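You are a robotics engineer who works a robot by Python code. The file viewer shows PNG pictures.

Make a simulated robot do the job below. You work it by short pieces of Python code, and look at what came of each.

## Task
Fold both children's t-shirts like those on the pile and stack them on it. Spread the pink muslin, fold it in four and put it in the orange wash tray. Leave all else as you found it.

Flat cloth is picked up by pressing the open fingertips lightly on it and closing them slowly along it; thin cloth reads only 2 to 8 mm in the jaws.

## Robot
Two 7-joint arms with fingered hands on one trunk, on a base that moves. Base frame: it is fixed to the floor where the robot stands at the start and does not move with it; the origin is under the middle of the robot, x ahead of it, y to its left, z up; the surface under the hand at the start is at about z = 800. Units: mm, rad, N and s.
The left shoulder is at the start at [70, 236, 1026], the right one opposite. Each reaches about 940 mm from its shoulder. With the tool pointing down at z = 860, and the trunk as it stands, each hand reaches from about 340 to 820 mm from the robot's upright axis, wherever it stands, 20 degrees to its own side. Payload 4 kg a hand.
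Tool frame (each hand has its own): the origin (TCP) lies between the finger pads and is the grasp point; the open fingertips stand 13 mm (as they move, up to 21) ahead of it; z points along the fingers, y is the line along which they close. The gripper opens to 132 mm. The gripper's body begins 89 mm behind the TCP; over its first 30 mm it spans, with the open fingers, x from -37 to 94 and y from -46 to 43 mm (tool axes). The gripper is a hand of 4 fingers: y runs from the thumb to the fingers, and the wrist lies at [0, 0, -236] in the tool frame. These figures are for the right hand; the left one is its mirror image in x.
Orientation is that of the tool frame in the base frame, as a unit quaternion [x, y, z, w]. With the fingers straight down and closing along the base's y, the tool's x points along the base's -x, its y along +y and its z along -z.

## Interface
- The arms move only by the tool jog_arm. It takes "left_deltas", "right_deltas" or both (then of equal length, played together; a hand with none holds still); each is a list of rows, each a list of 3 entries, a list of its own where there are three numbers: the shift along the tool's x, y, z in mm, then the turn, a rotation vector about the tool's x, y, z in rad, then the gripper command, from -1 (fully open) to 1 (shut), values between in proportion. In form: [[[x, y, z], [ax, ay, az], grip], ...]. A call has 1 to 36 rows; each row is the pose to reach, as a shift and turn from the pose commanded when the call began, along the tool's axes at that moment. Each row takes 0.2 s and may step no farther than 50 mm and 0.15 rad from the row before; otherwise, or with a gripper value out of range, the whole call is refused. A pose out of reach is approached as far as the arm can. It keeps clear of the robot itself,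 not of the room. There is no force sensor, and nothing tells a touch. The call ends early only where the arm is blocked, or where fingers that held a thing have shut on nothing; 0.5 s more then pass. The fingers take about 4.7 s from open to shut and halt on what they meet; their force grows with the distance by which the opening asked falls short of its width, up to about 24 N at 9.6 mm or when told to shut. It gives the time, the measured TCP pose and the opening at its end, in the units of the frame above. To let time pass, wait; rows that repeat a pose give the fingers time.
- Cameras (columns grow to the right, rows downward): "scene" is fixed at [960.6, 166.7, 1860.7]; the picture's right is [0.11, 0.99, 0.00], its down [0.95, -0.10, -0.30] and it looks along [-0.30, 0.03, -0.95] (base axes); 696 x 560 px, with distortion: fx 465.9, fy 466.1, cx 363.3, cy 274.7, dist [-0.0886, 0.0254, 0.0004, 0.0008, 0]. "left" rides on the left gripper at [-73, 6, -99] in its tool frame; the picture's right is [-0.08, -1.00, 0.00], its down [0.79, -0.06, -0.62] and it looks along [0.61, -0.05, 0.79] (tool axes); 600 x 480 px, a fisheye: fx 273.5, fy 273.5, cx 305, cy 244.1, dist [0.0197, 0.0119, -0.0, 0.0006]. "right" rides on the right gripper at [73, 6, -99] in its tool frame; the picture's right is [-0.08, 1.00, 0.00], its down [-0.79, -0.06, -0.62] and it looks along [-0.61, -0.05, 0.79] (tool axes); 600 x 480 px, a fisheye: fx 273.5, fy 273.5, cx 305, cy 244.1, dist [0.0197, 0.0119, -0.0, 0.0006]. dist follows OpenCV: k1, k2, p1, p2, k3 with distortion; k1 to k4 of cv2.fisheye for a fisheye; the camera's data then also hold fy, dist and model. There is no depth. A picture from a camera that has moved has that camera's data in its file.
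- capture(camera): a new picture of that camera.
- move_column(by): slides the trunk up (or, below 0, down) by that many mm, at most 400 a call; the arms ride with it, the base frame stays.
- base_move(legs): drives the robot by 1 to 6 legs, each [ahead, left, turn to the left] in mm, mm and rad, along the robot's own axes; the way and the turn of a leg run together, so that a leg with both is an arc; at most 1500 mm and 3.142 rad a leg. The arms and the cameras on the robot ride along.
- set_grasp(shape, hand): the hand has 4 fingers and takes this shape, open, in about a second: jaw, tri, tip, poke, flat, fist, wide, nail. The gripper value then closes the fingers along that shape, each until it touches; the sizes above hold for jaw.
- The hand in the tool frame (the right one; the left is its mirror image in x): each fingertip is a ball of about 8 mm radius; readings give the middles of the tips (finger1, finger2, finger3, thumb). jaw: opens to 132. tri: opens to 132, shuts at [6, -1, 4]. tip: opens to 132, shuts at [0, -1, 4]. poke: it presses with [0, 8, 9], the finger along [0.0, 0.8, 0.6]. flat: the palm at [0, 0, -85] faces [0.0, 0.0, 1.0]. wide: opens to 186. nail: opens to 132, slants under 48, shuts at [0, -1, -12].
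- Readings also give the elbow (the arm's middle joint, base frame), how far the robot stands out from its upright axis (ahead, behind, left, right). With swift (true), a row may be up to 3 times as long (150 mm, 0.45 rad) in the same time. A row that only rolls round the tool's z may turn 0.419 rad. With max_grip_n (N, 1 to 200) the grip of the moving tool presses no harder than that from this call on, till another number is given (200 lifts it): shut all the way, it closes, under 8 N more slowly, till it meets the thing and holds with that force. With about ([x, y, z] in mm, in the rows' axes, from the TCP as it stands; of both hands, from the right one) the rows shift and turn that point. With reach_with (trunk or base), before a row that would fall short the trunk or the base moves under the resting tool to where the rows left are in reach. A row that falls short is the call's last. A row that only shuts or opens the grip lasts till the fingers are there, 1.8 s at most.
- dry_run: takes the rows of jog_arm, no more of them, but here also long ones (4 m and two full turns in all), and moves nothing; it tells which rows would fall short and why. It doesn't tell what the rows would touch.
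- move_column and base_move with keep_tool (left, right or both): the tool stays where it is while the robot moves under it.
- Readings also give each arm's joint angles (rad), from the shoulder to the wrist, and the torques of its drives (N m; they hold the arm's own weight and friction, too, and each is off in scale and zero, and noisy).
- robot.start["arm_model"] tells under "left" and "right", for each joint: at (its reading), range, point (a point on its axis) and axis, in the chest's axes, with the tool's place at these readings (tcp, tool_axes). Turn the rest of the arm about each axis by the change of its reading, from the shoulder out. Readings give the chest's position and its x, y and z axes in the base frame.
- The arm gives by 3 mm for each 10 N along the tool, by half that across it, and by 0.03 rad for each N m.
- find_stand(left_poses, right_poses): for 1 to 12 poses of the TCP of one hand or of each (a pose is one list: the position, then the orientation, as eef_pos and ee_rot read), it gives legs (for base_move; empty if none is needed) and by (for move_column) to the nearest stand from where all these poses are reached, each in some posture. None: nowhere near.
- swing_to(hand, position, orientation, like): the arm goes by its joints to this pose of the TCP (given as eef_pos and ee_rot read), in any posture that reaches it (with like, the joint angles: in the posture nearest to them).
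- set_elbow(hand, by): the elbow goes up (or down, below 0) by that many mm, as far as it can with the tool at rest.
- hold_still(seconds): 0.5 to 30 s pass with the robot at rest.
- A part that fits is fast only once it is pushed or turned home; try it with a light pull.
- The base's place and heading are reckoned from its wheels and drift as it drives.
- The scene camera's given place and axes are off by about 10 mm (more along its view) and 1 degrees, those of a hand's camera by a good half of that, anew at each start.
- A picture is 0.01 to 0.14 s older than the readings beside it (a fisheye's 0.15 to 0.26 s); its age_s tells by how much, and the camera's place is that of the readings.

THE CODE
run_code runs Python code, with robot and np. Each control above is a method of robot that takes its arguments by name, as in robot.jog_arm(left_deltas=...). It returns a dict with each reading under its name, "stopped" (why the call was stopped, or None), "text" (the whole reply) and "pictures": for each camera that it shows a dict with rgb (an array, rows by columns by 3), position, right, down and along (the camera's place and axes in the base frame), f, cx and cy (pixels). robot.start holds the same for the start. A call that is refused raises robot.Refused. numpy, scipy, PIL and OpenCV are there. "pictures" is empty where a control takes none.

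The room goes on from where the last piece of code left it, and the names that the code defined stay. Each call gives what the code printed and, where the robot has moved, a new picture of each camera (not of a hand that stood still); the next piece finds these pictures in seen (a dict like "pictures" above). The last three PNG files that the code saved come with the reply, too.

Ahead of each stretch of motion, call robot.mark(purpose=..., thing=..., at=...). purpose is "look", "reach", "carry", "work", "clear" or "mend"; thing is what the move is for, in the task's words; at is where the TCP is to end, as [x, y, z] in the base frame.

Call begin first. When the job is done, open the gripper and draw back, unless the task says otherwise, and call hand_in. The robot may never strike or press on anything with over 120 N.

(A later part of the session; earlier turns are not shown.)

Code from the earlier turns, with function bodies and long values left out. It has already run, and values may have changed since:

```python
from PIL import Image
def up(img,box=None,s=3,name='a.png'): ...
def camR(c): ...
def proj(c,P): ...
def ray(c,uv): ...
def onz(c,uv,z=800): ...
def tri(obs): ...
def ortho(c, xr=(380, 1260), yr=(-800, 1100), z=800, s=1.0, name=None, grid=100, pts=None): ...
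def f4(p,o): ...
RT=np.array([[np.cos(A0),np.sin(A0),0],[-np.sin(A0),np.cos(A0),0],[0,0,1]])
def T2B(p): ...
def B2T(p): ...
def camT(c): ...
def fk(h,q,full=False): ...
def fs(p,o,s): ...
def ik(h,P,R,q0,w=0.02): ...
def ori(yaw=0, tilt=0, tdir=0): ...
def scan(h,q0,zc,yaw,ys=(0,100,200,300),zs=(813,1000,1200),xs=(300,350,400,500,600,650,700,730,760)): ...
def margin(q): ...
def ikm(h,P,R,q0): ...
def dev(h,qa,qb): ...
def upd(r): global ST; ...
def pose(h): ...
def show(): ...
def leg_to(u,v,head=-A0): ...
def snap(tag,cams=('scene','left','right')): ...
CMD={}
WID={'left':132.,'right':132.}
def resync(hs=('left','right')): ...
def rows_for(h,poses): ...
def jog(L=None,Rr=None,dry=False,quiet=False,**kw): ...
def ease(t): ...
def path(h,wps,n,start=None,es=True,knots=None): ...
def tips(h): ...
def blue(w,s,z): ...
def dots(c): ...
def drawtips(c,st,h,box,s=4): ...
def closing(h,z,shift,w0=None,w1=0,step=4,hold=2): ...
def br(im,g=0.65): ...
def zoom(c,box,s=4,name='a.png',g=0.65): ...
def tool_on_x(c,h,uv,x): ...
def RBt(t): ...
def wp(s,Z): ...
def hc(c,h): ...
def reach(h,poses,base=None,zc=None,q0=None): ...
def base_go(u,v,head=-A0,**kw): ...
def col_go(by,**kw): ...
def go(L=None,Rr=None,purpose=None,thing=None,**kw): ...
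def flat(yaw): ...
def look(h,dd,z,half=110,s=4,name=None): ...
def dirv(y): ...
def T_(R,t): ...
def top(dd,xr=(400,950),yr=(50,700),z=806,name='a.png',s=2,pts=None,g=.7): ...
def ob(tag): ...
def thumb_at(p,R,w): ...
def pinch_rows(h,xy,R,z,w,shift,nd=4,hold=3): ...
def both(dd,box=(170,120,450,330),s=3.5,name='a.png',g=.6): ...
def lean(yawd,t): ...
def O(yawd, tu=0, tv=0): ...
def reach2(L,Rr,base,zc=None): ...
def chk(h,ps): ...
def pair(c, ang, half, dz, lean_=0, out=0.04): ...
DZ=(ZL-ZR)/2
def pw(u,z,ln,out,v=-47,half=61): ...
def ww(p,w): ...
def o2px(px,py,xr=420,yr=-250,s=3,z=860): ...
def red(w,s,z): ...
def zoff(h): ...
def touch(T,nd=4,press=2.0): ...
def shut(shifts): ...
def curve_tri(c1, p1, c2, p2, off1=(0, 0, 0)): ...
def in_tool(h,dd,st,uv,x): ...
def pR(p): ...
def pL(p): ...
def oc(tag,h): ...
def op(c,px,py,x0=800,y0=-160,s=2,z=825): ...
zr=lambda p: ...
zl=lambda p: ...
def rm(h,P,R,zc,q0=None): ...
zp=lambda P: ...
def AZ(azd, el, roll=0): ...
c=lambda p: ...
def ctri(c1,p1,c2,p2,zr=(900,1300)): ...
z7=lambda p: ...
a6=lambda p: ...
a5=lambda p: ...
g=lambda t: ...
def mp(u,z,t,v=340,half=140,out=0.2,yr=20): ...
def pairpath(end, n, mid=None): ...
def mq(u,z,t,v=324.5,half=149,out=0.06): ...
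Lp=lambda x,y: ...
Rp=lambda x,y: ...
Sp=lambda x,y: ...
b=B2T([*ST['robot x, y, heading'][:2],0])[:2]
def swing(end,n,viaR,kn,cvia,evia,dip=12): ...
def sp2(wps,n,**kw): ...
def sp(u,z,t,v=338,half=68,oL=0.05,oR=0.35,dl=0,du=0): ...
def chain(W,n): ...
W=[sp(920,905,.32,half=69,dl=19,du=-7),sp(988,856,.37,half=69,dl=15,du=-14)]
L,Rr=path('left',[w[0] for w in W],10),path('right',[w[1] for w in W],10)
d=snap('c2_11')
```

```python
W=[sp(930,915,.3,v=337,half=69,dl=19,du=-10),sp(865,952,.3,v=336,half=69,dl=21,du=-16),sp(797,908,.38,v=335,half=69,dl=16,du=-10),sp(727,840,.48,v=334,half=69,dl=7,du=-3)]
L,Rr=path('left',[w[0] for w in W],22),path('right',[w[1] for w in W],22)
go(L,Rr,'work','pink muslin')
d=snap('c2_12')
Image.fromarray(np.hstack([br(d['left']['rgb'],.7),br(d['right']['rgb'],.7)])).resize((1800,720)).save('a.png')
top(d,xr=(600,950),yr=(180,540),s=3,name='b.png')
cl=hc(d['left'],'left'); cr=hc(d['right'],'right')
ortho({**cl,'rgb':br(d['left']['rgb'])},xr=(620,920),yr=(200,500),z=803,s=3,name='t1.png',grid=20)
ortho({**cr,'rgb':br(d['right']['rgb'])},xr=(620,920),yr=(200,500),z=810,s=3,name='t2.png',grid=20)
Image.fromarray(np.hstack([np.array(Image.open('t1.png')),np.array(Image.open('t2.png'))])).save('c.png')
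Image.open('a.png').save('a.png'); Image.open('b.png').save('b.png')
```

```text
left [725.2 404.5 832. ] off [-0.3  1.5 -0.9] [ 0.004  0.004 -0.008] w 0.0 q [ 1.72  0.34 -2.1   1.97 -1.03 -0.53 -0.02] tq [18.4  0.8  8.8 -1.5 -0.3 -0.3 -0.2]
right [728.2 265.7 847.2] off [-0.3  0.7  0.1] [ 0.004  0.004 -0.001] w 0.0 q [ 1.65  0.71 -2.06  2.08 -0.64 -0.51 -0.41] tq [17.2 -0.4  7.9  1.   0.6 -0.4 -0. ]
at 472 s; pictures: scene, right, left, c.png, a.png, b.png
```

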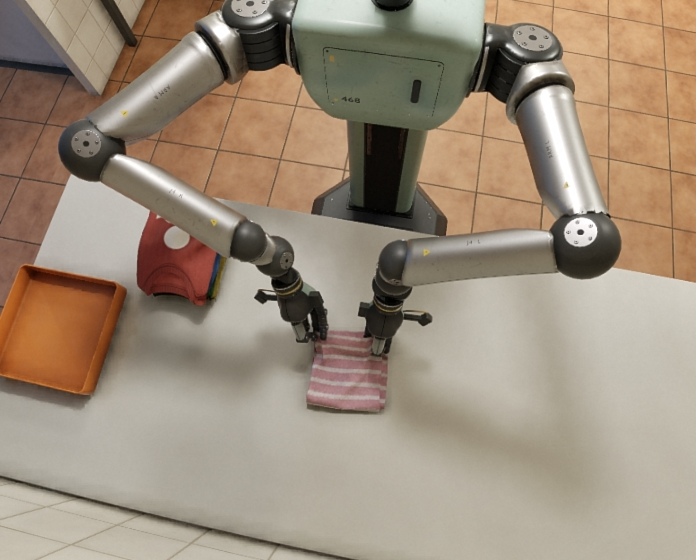

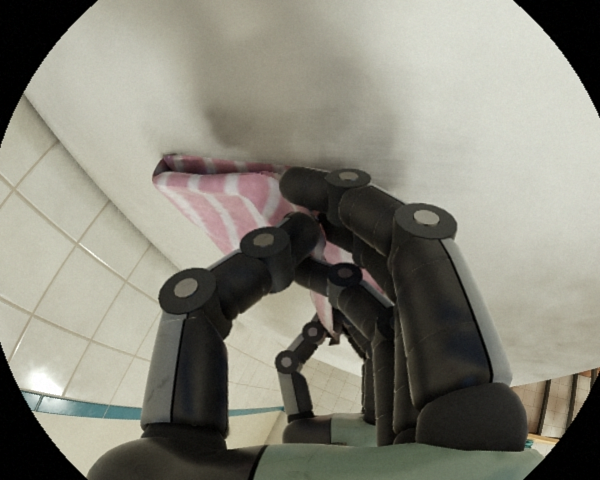

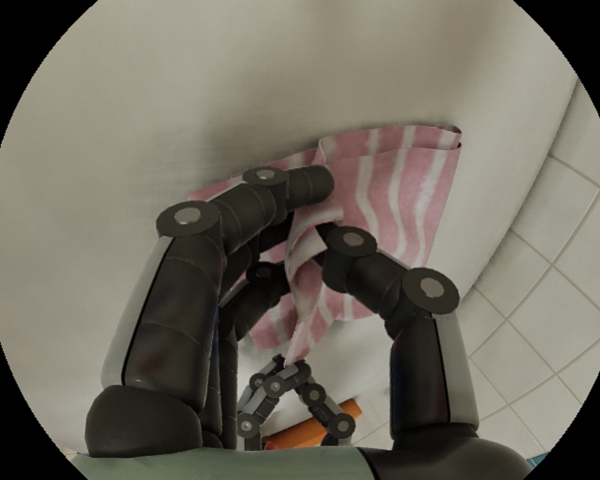

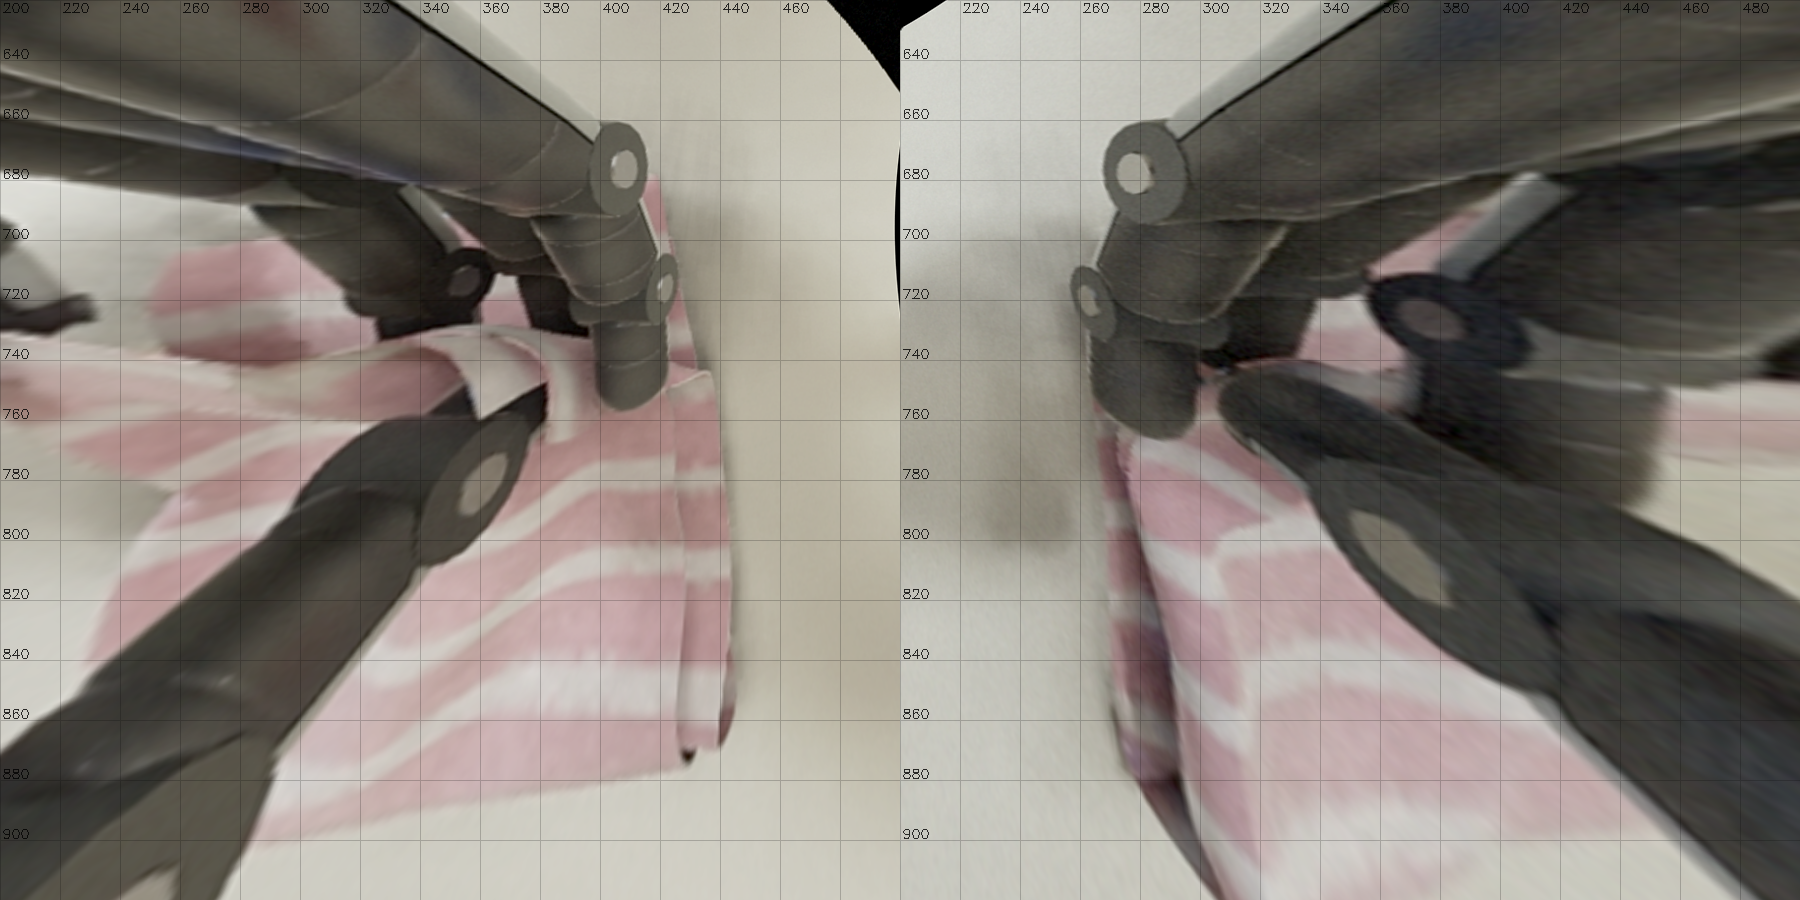

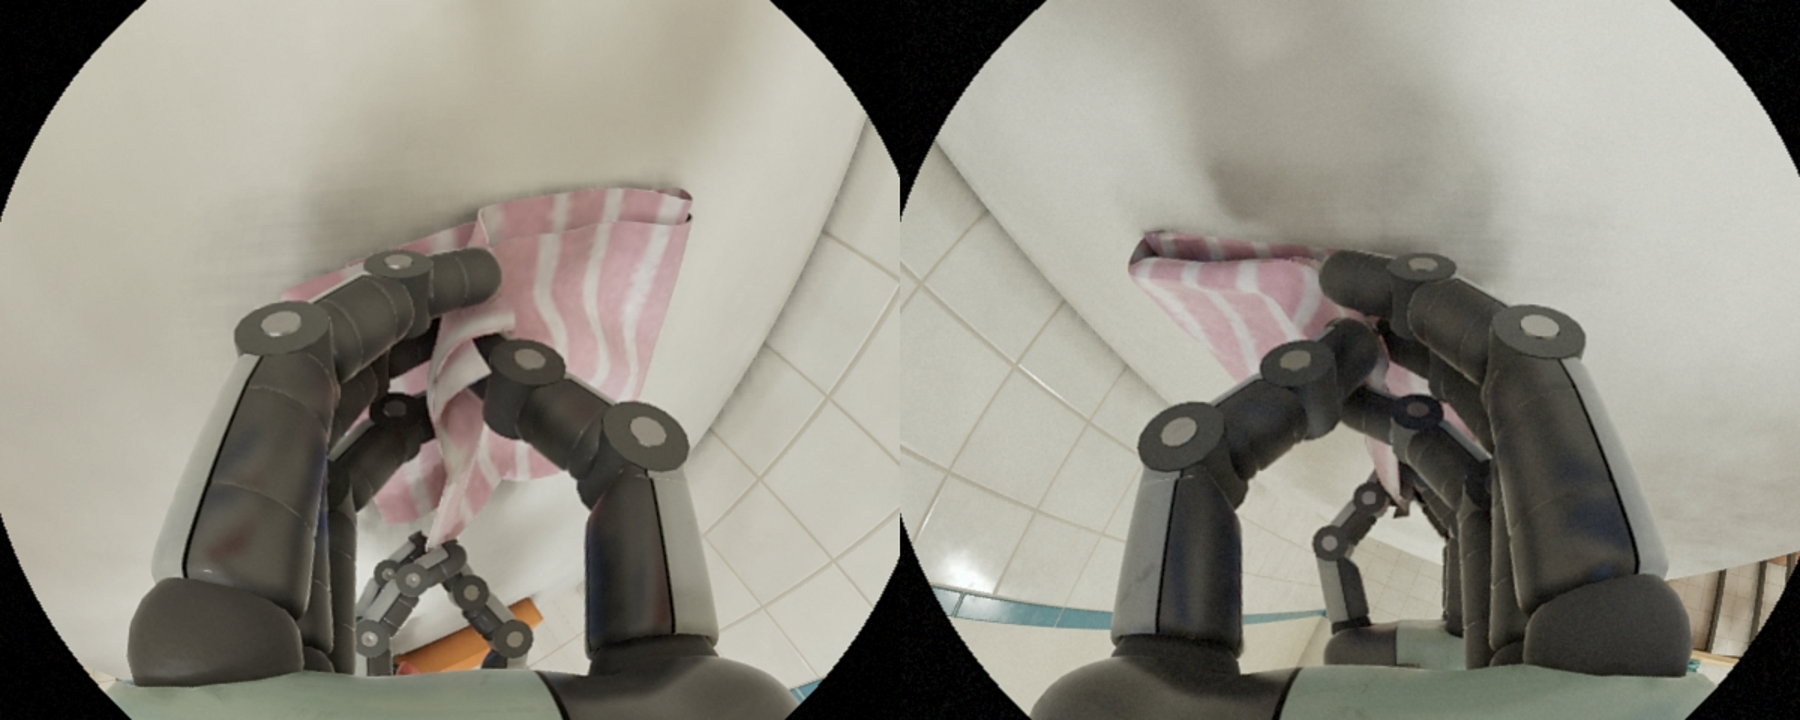

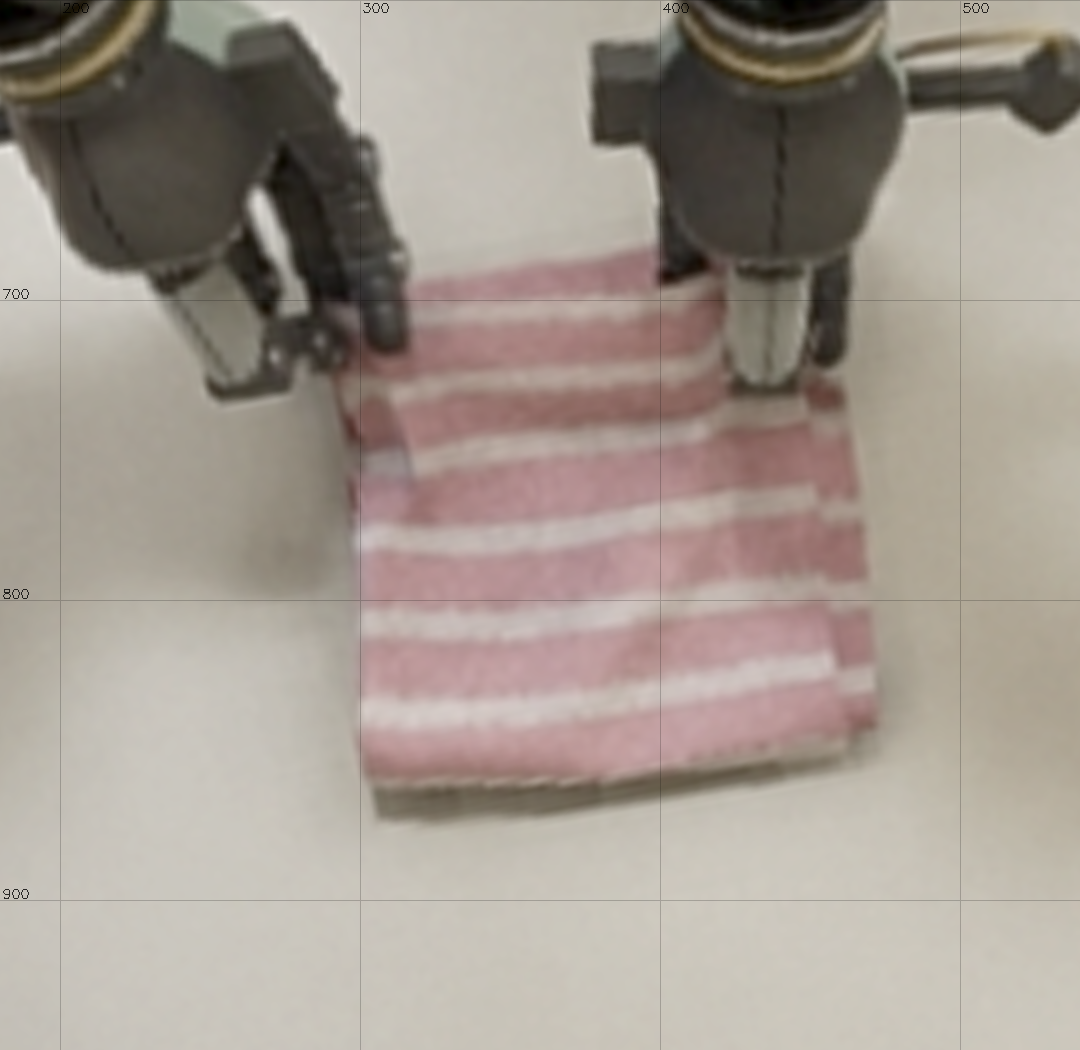

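```python
E=sp(719,837,.62,v=333,half=69,dl=5,du=-8)
ps={}
for h,e in zip(('left','right'),E):
    P,R,_=e; p=path(h,[e],4)
    y=R[:,1]
    for w in (5,11,17,22):   # the fingers keep their height while the jaws part
        p.append((P+np.array([-0.3*w,0,-y[2]*w/2]),R,w))
    Q=p[-1][0]
    p+=path(h,[(Q+[-25,0,0],R,24),(Q+[-52,0,8],R,28),(Q+[-62,0,45],R,34)],9,start=p[-1],knots=[0,.33,.68,1])
    ps[h]=p
reach2(ps['left'][3::4],ps['right'][3::4],b)
go(ps['left'],ps['right'],'clear','pink muslin')
d=snap('c2_13')
Image.fromarray(np.hstack([br(d['left']['rgb'],.7),br(d['right']['rgb'],.7)])).resize((1800,720)).save('a.png')
top(d,xr=(600,950),yr=(180,540),s=3,name='b.png')
```

```text
left e0.0 m0.33 j7 0.0 right e0.0 m0.41 j7 -0.8 gap 161.0
 left e0.0 m0.33 j7 0.1 right e0.0 m0.38 j7 -0.8 gap 161.0
 left e0.0 m0.30 j7 0.3 right e0.0 m0.28 j7 -0.7 gap 161.0
 left e0.0 m0.22 j7 0.5 right e0.0 m0.15 j7 -0.4 gap 161.0
left [646.1 403.6 881.1] off [-0.3  1.6 -1.1] [ 0.004  0.001 -0.006] w 33.0 q [ 1.88  0.15 -2.15  2.32 -1.26 -0.68  0.58] tq [15.   0.1  7.4 -1.4 -0.5 -0.4 -0.2]
right [654.  265.2 893.4] off [-0.4  1.2 -1. ] [ 0.005 -0.002 -0.005] w 33.0 q [ 1.72  0.73 -2.08  2.42 -0.76 -0.84 -0.18] tq [14.9 -1.5  7.4  1.5  0.7 -0.4  0. ]
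at 476 s; pictures: scene, right, left, a.png, b.png
```

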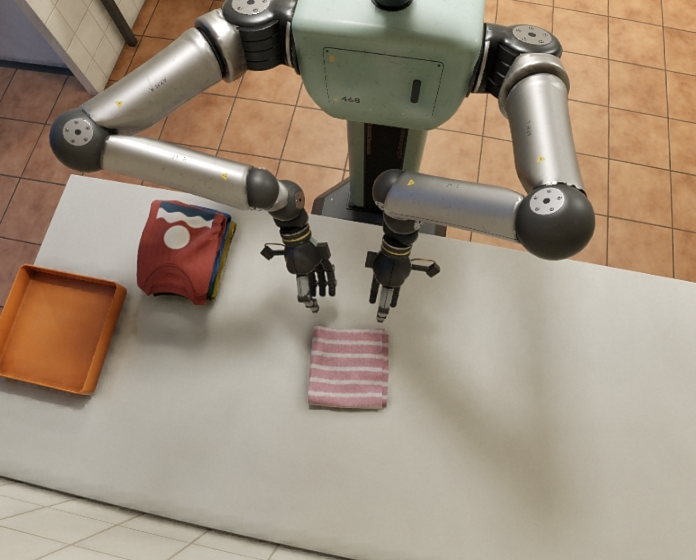

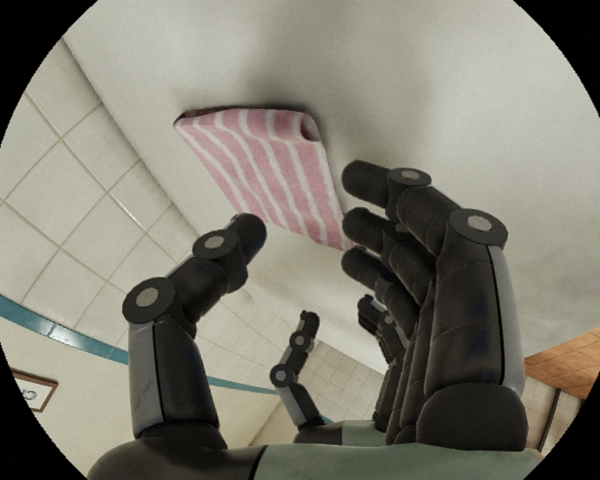

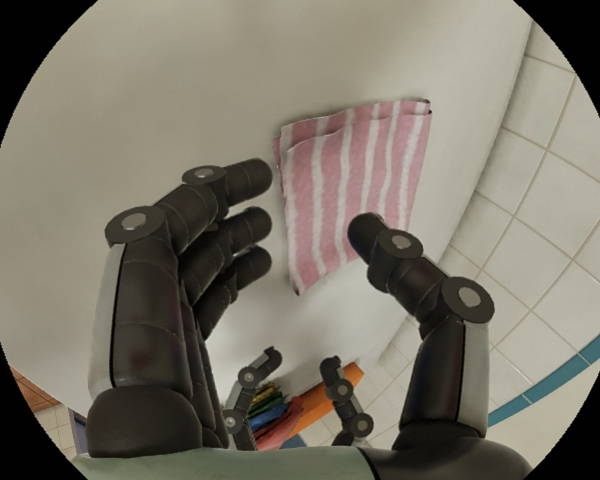

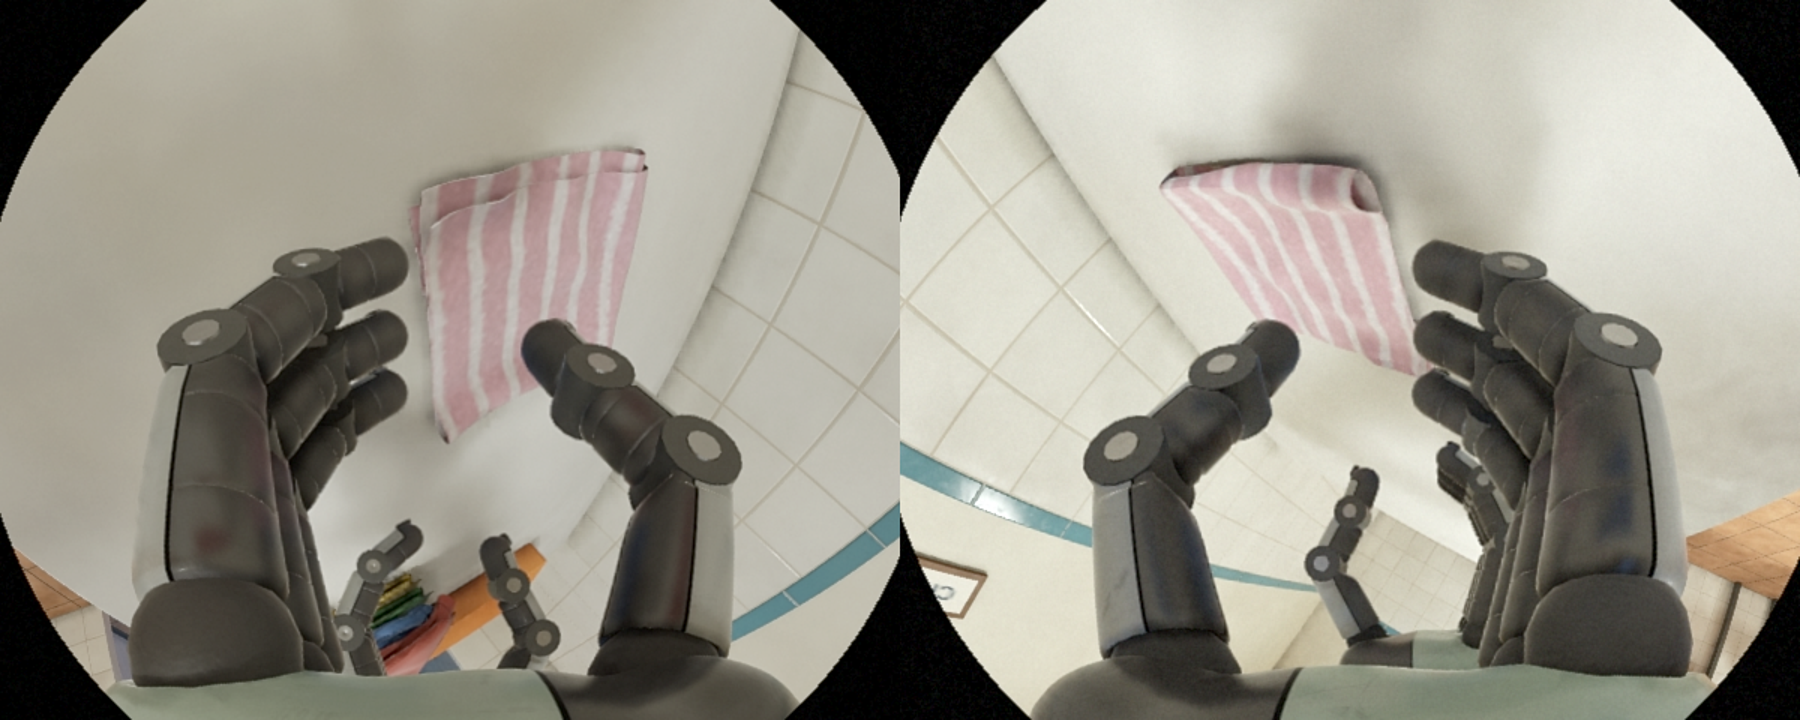

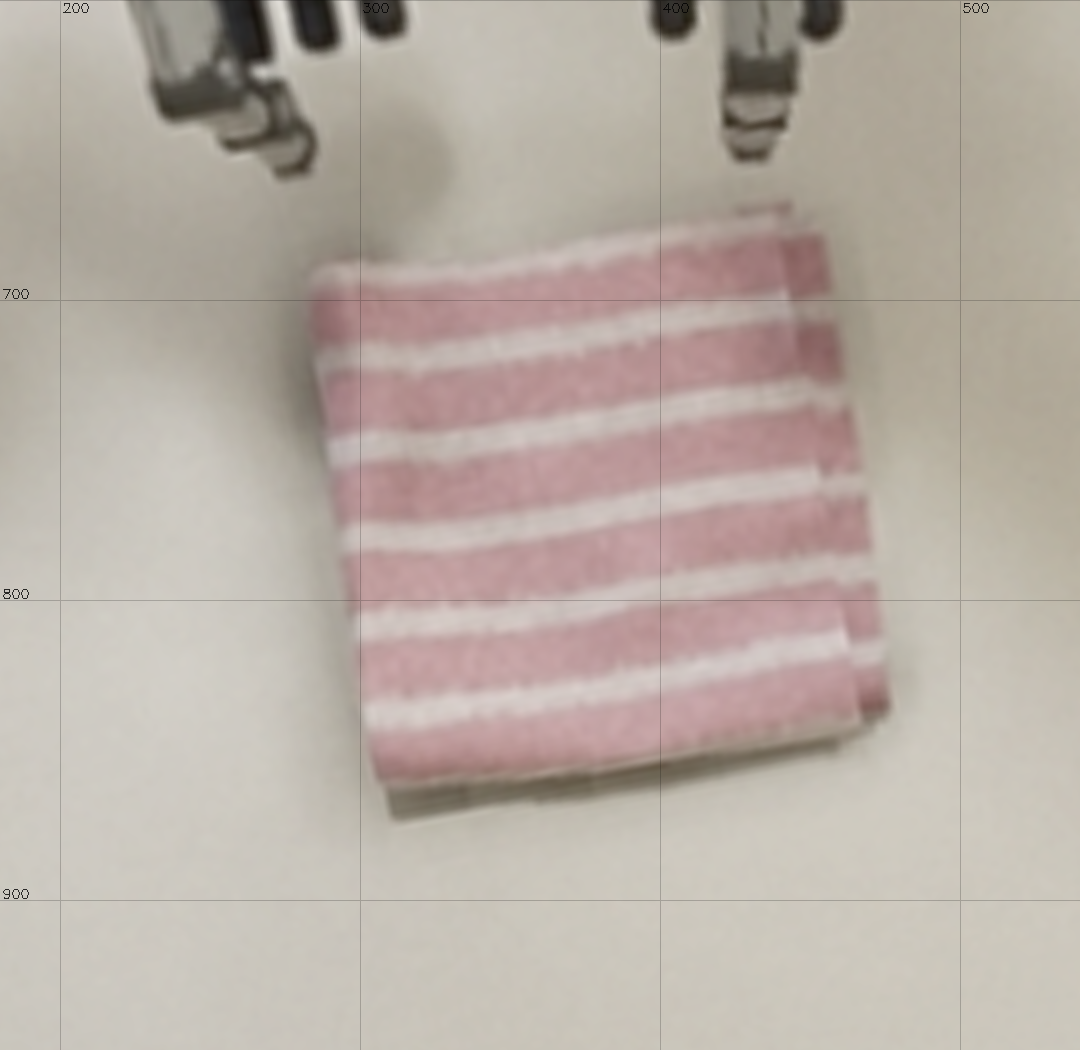

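```python
ang=np.radians(97.3); f=np.array([-np.sin(ang),np.cos(ang),0]); cC=np.array([860,362,0.])
H=ww(pair(cC+f*4+[0,0,862],ang,56.5,DZ,-0.09,0.06),34)
V=ww(pair([765,348,895],np.radians(94),62,DZ,0.25,0.1),34)
L,Rr=path('left',[V[0],H[0]],12),path('right',[V[1],H[1]],12)
D=ww(pair(cC+f*20+[0,0,816],ang,56.5,DZ,-0.09,0.06),34)
reach2(L[2::3]+[D[0]],Rr[2::3]+[D[1]],b)
go(L,Rr,'reach','pink muslin')
d=snap('c2_14')
cl=hc(d['left'],'left'); cr=hc(d['right'],'right')
def tp(h): P,R=pose(h); return tips(h)@(RT.T@R).T+B2T(P)
ortho({**cl,'rgb':br(d['left']['rgb'])},xr=(740,940),yr=(300,500),z=809,s=4.5,name='t1.png',grid=20,pts=tp('left'))
ortho({**cr,'rgb':br(d['right']['rgb'])},xr=(740,940),yr=(220,420),z=818,s=4.5,name='t2.png',grid=20,pts=tp('right'))
Image.fromarray(np.hstack([np.array(Image.open('t2.png')),np.array(Image.open('t1.png'))])).save('c.png')
Image.fromarray(np.hstack([br(d['left']['rgb'],.7),br(d['right']['rgb'],.7)])).resize((1800,720)).save('a.png')
top(d,xr=(600,950),yr=(180,540),s=2,name='b.png')
```

```text
left e0.0 m0.35 j7 0.2 right e0.0 m0.32 j7 -0.2 gap 152.0
 left e0.0 m0.39 j7 -0.1 right e0.0 m0.41 j7 -0.3 gap 138.0
 left e0.0 m0.36 j7 -0.4 right e0.0 m0.36 j7 -0.6 gap 127.0
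 left e0.0 m0.30 j7 -0.6 right e2.2 m0.02 j7 -0.7 gap 79.0
 left e0.0 m0.33 j7 -0.6 right e0.1 m0.08 j7 -0.7 gap 92.0
STOPPED: stopped in row 12 (left hand): the arm was blocked (arm near the other arm); the commanded pose is now the measured one
left [824.5 416.  871.3] off [-24.4  -1.5  12.9] [ 0.001 -0.09  -0.016] w 33.0 q [ 1.77  0.17 -2.11  1.19 -1.1   0.39 -0.4 ] tq [21.6 -0.3  8.  -4.3  0.2  0.2 -0.1]
right [835.3 301.  878.4] off [-27.9  -4.5  12.8] [ 0.017 -0.08  -0.016] w 33.0 q [ 1.74  0.06 -2.09  1.02 -1.16  0.45 -0.66] tq [23.2 -0.1  5.9 -3.1  0.2  0.2 -0. ]
at 479 s; pictures: scene, right, left, c.png, a.png, b.png
```

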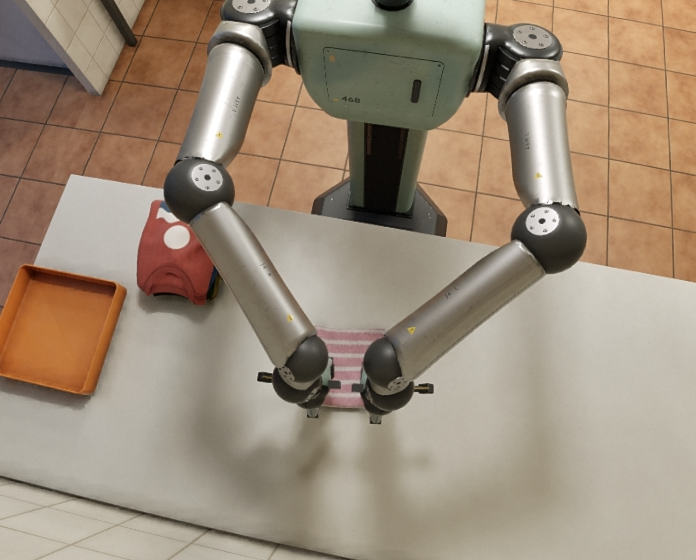

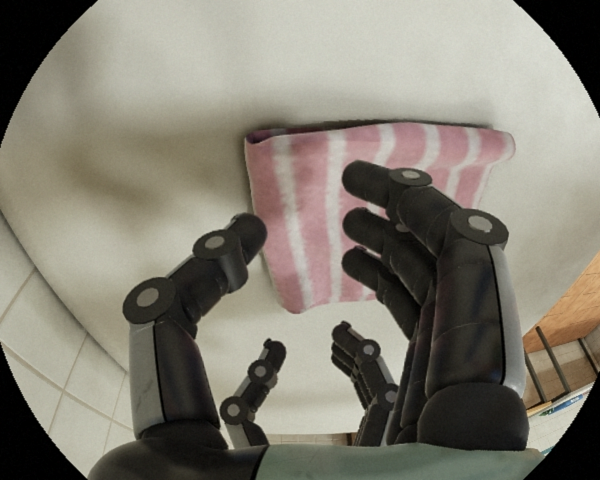

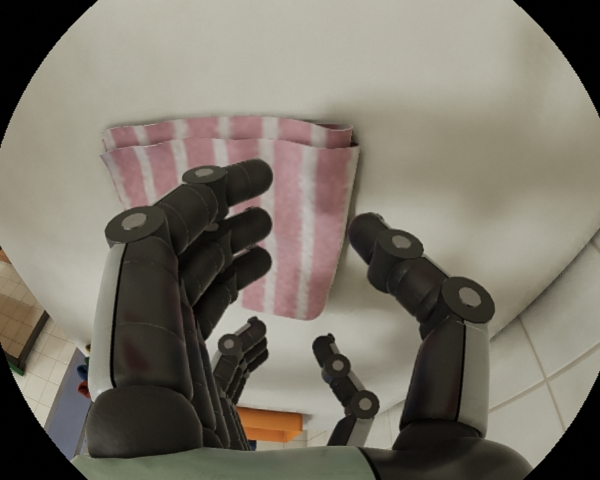

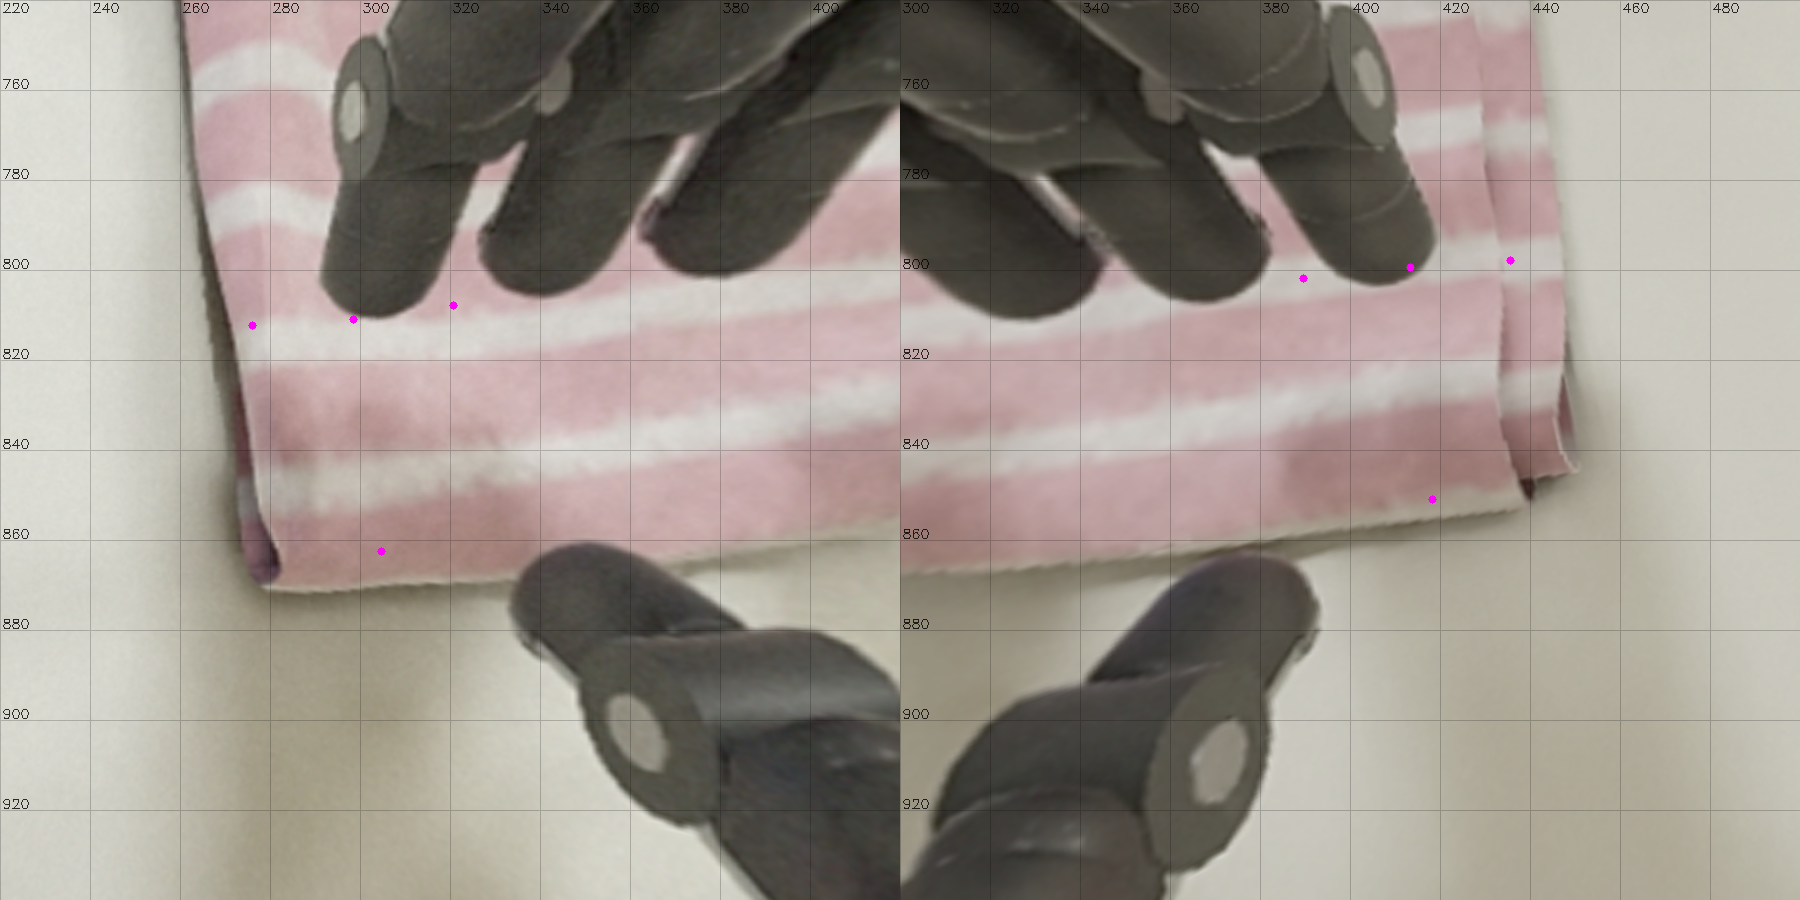

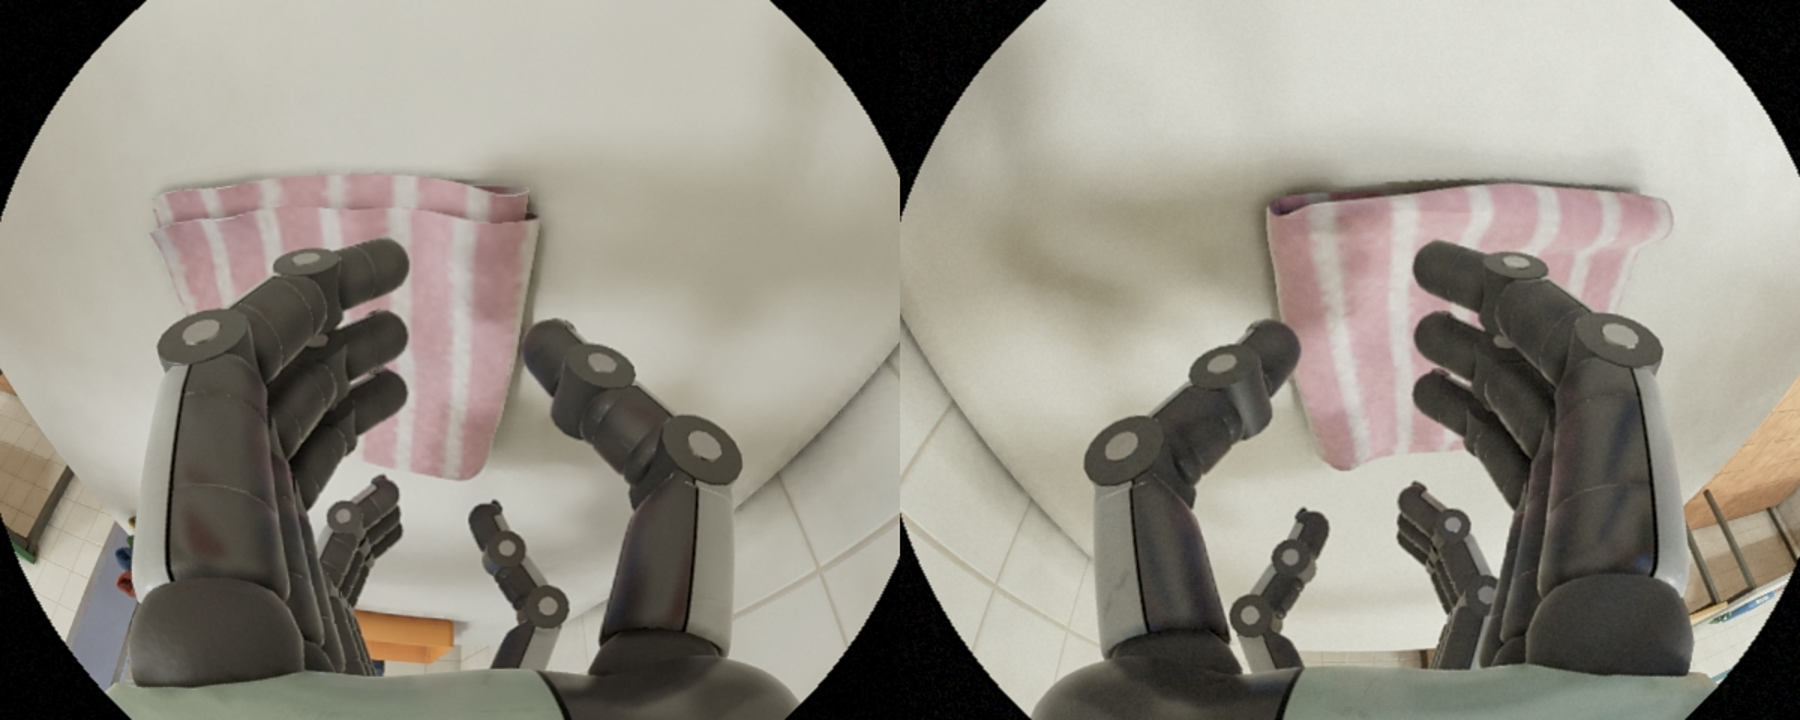

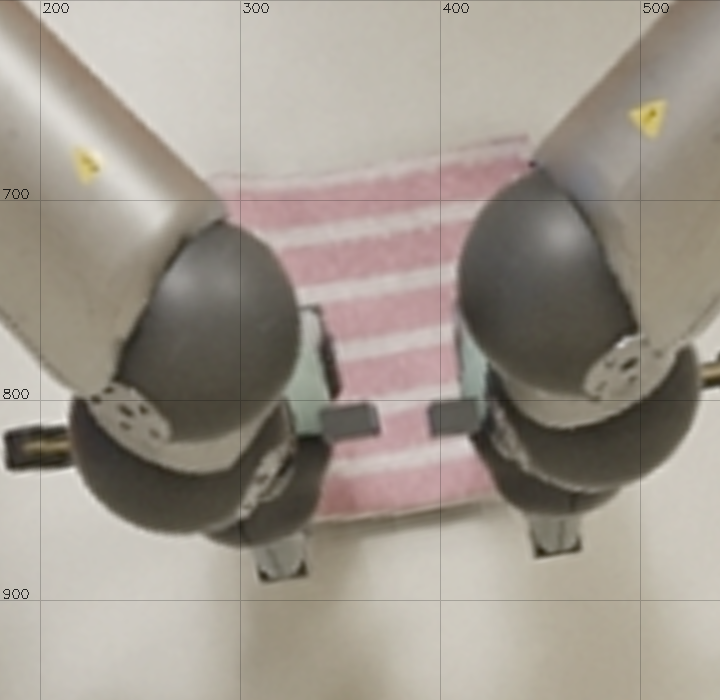

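```python
resync(); WID['left']=WID['right']=34
ang=np.radians(96.8); f=np.array([-np.sin(ang),np.cos(ang),0]); cC=np.array([862,359,0.])
D=ww(pair(cC+f*3+[0,0,816],ang,57,DZ,-0.09,0.07),34); D2=ww(pair(cC+f*19+[0,0,816],ang,57,DZ,-0.09,0.07),34)
U=pair([800,355,1010],np.pi/2,57,DZ,0.2,0.07)
for base in ([250,345],[275,345]):
    print(base); reach2([CMD['left'],D[0],D2[0],U[0]],[CMD['right'],D[1],D2[1],U[1]],base)
print('tray')
Ts=[pair([u,-327,z],np.pi/2,57,DZ,t,0.07) for u,z,t in ((800,1060,.3),(900,1030,.45),(965,985,.55),(900,945,.5),(830,890,.42),(770,838,.35),(740,900,.35))]
for zc in (1220,1280):
    print(zc); reach2([t[0] for t in Ts],[t[1] for t in Ts],[140,-327],zc)
```

```text
[250, 345]
 left e0.0 m0.37 j7 -0.2 right e0.0 m0.37 j7 -0.5 gap 124.0
 left e0.0 m0.35 j7 -0.4 right e0.0 m0.33 j7 -0.7 gap 121.0
 left e0.0 m0.36 j7 -0.4 right e0.0 m0.34 j7 -0.6 gap 123.0
 left e0.0 m0.37 j7 -0.1 right e0.0 m0.38 j7 -0.1 gap 123.0
[275, 345]
 left e0.0 m0.38 j7 -0.2 right e0.0 m0.38 j7 -0.4 gap 124.0
 left e0.0 m0.36 j7 -0.4 right e0.0 m0.34 j7 -0.6 gap 123.0
 left e0.0 m0.37 j7 -0.3 right e0.0 m0.35 j7 -0.6 gap 123.0
 left e0.0 m0.37 j7 -0.0 right e0.0 m0.38 j7 -0.0 gap 123.0
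tray
1220
 left e0.0 m0.35 j7 -0.4 right e0.0 m0.35 j7 -0.4 gap 122.0
 left e0.0 m0.35 j7 -0.6 right e0.0 m0.35 j7 -0.6 gap 122.0
 left e0.0 m0.38 j7 -1.0 right e0.0 m0.38 j7 -1.0 gap 122.0
 left e0.0 m0.39 j7 -0.7 right e0.0 m0.39 j7 -0.7 gap 122.0
 left e0.0 m0.40 j7 -0.5 right e0.0 m0.39 j7 -0.5 gap 122.0
 left e0.0 m0.40 j7 -0.4 right e0.0 m0.40 j7 -0.4 gap 122.0
 left e0.0 m0.39 j7 -0.2 right e0.0 m0.39 j7 -0.2 gap 122.0
1280
 left e0.0 m0.37 j7 -0.4 right e0.0 m0.36 j7 -0.4 gap 122.0
 left e0.0 m0.37 j7 -0.7 right e0.0 m0.37 j7 -0.7 gap 122.0
 left e0.0 m0.43 j7 -1.7 right e0.0 m0.43 j7 -1.7 gap 122.0
 left e0.0 m0.42 j7 -1.7 right e0.0 m0.42 j7 -1.7 gap 122.0
 left e0.0 m0.37 j7 -1.9 right e0.0 m0.35 j7 -1.9 gap 122.0
 left e0.0 m0.35 j7 -2.0 right e0.0 m0.33 j7 -2.0 gap 122.0
 left e0.0 m0.24 j7 -2.4 right e0.0 m0.23 j7 -2.4 gap 122.0
at 479 s; pictures: none, as the robot has not moved
```

```python
robot.mark(purpose='reach',thing='pink muslin',at=T2B(D[1][0]).round(0).tolist())
base_go(260,338,keep_tool='both'); show()
d=snap('c2_15')
cl=hc(d['left'],'left'); cr=hc(d['right'],'right')
ortho({**cl,'rgb':br(d['left']['rgb'])},xr=(740,940),yr=(300,500),z=809,s=4.5,name='t1.png',grid=20,pts=tp('left'))
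ortho({**cr,'rgb':br(d['right']['rgb'])},xr=(740,940),yr=(220,420),z=818,s=4.5,name='t2.png',grid=20,pts=tp('right'))
Image.fromarray(np.hstack([np.array(Image.open('t2.png')),np.array(Image.open('t1.png'))])).save('c.png')
```

```text
base [261.  341.4   0. ] 0.006
left T [824.1 416.2 870.4] w 33.0 q [ 1.79  0.32 -2.03  1.56 -1.11  0.23 -0.22] z [ 0.008 -0.07  -0.997] y [-0.994 -0.109 -0.001]
right T [834.9 301.3 878.2] w 33.0 q [ 1.76  0.21 -1.98  1.42 -1.18  0.27 -0.46] z [-0.013  0.064 -0.998] y [-0.993 -0.114  0.006]
base [347.2, 253.2, -0.282] chest [350.6, 250.1, 1220.1] t 480.9
at 481 s; pictures: scene, t1.png, t2.png, c.png
```

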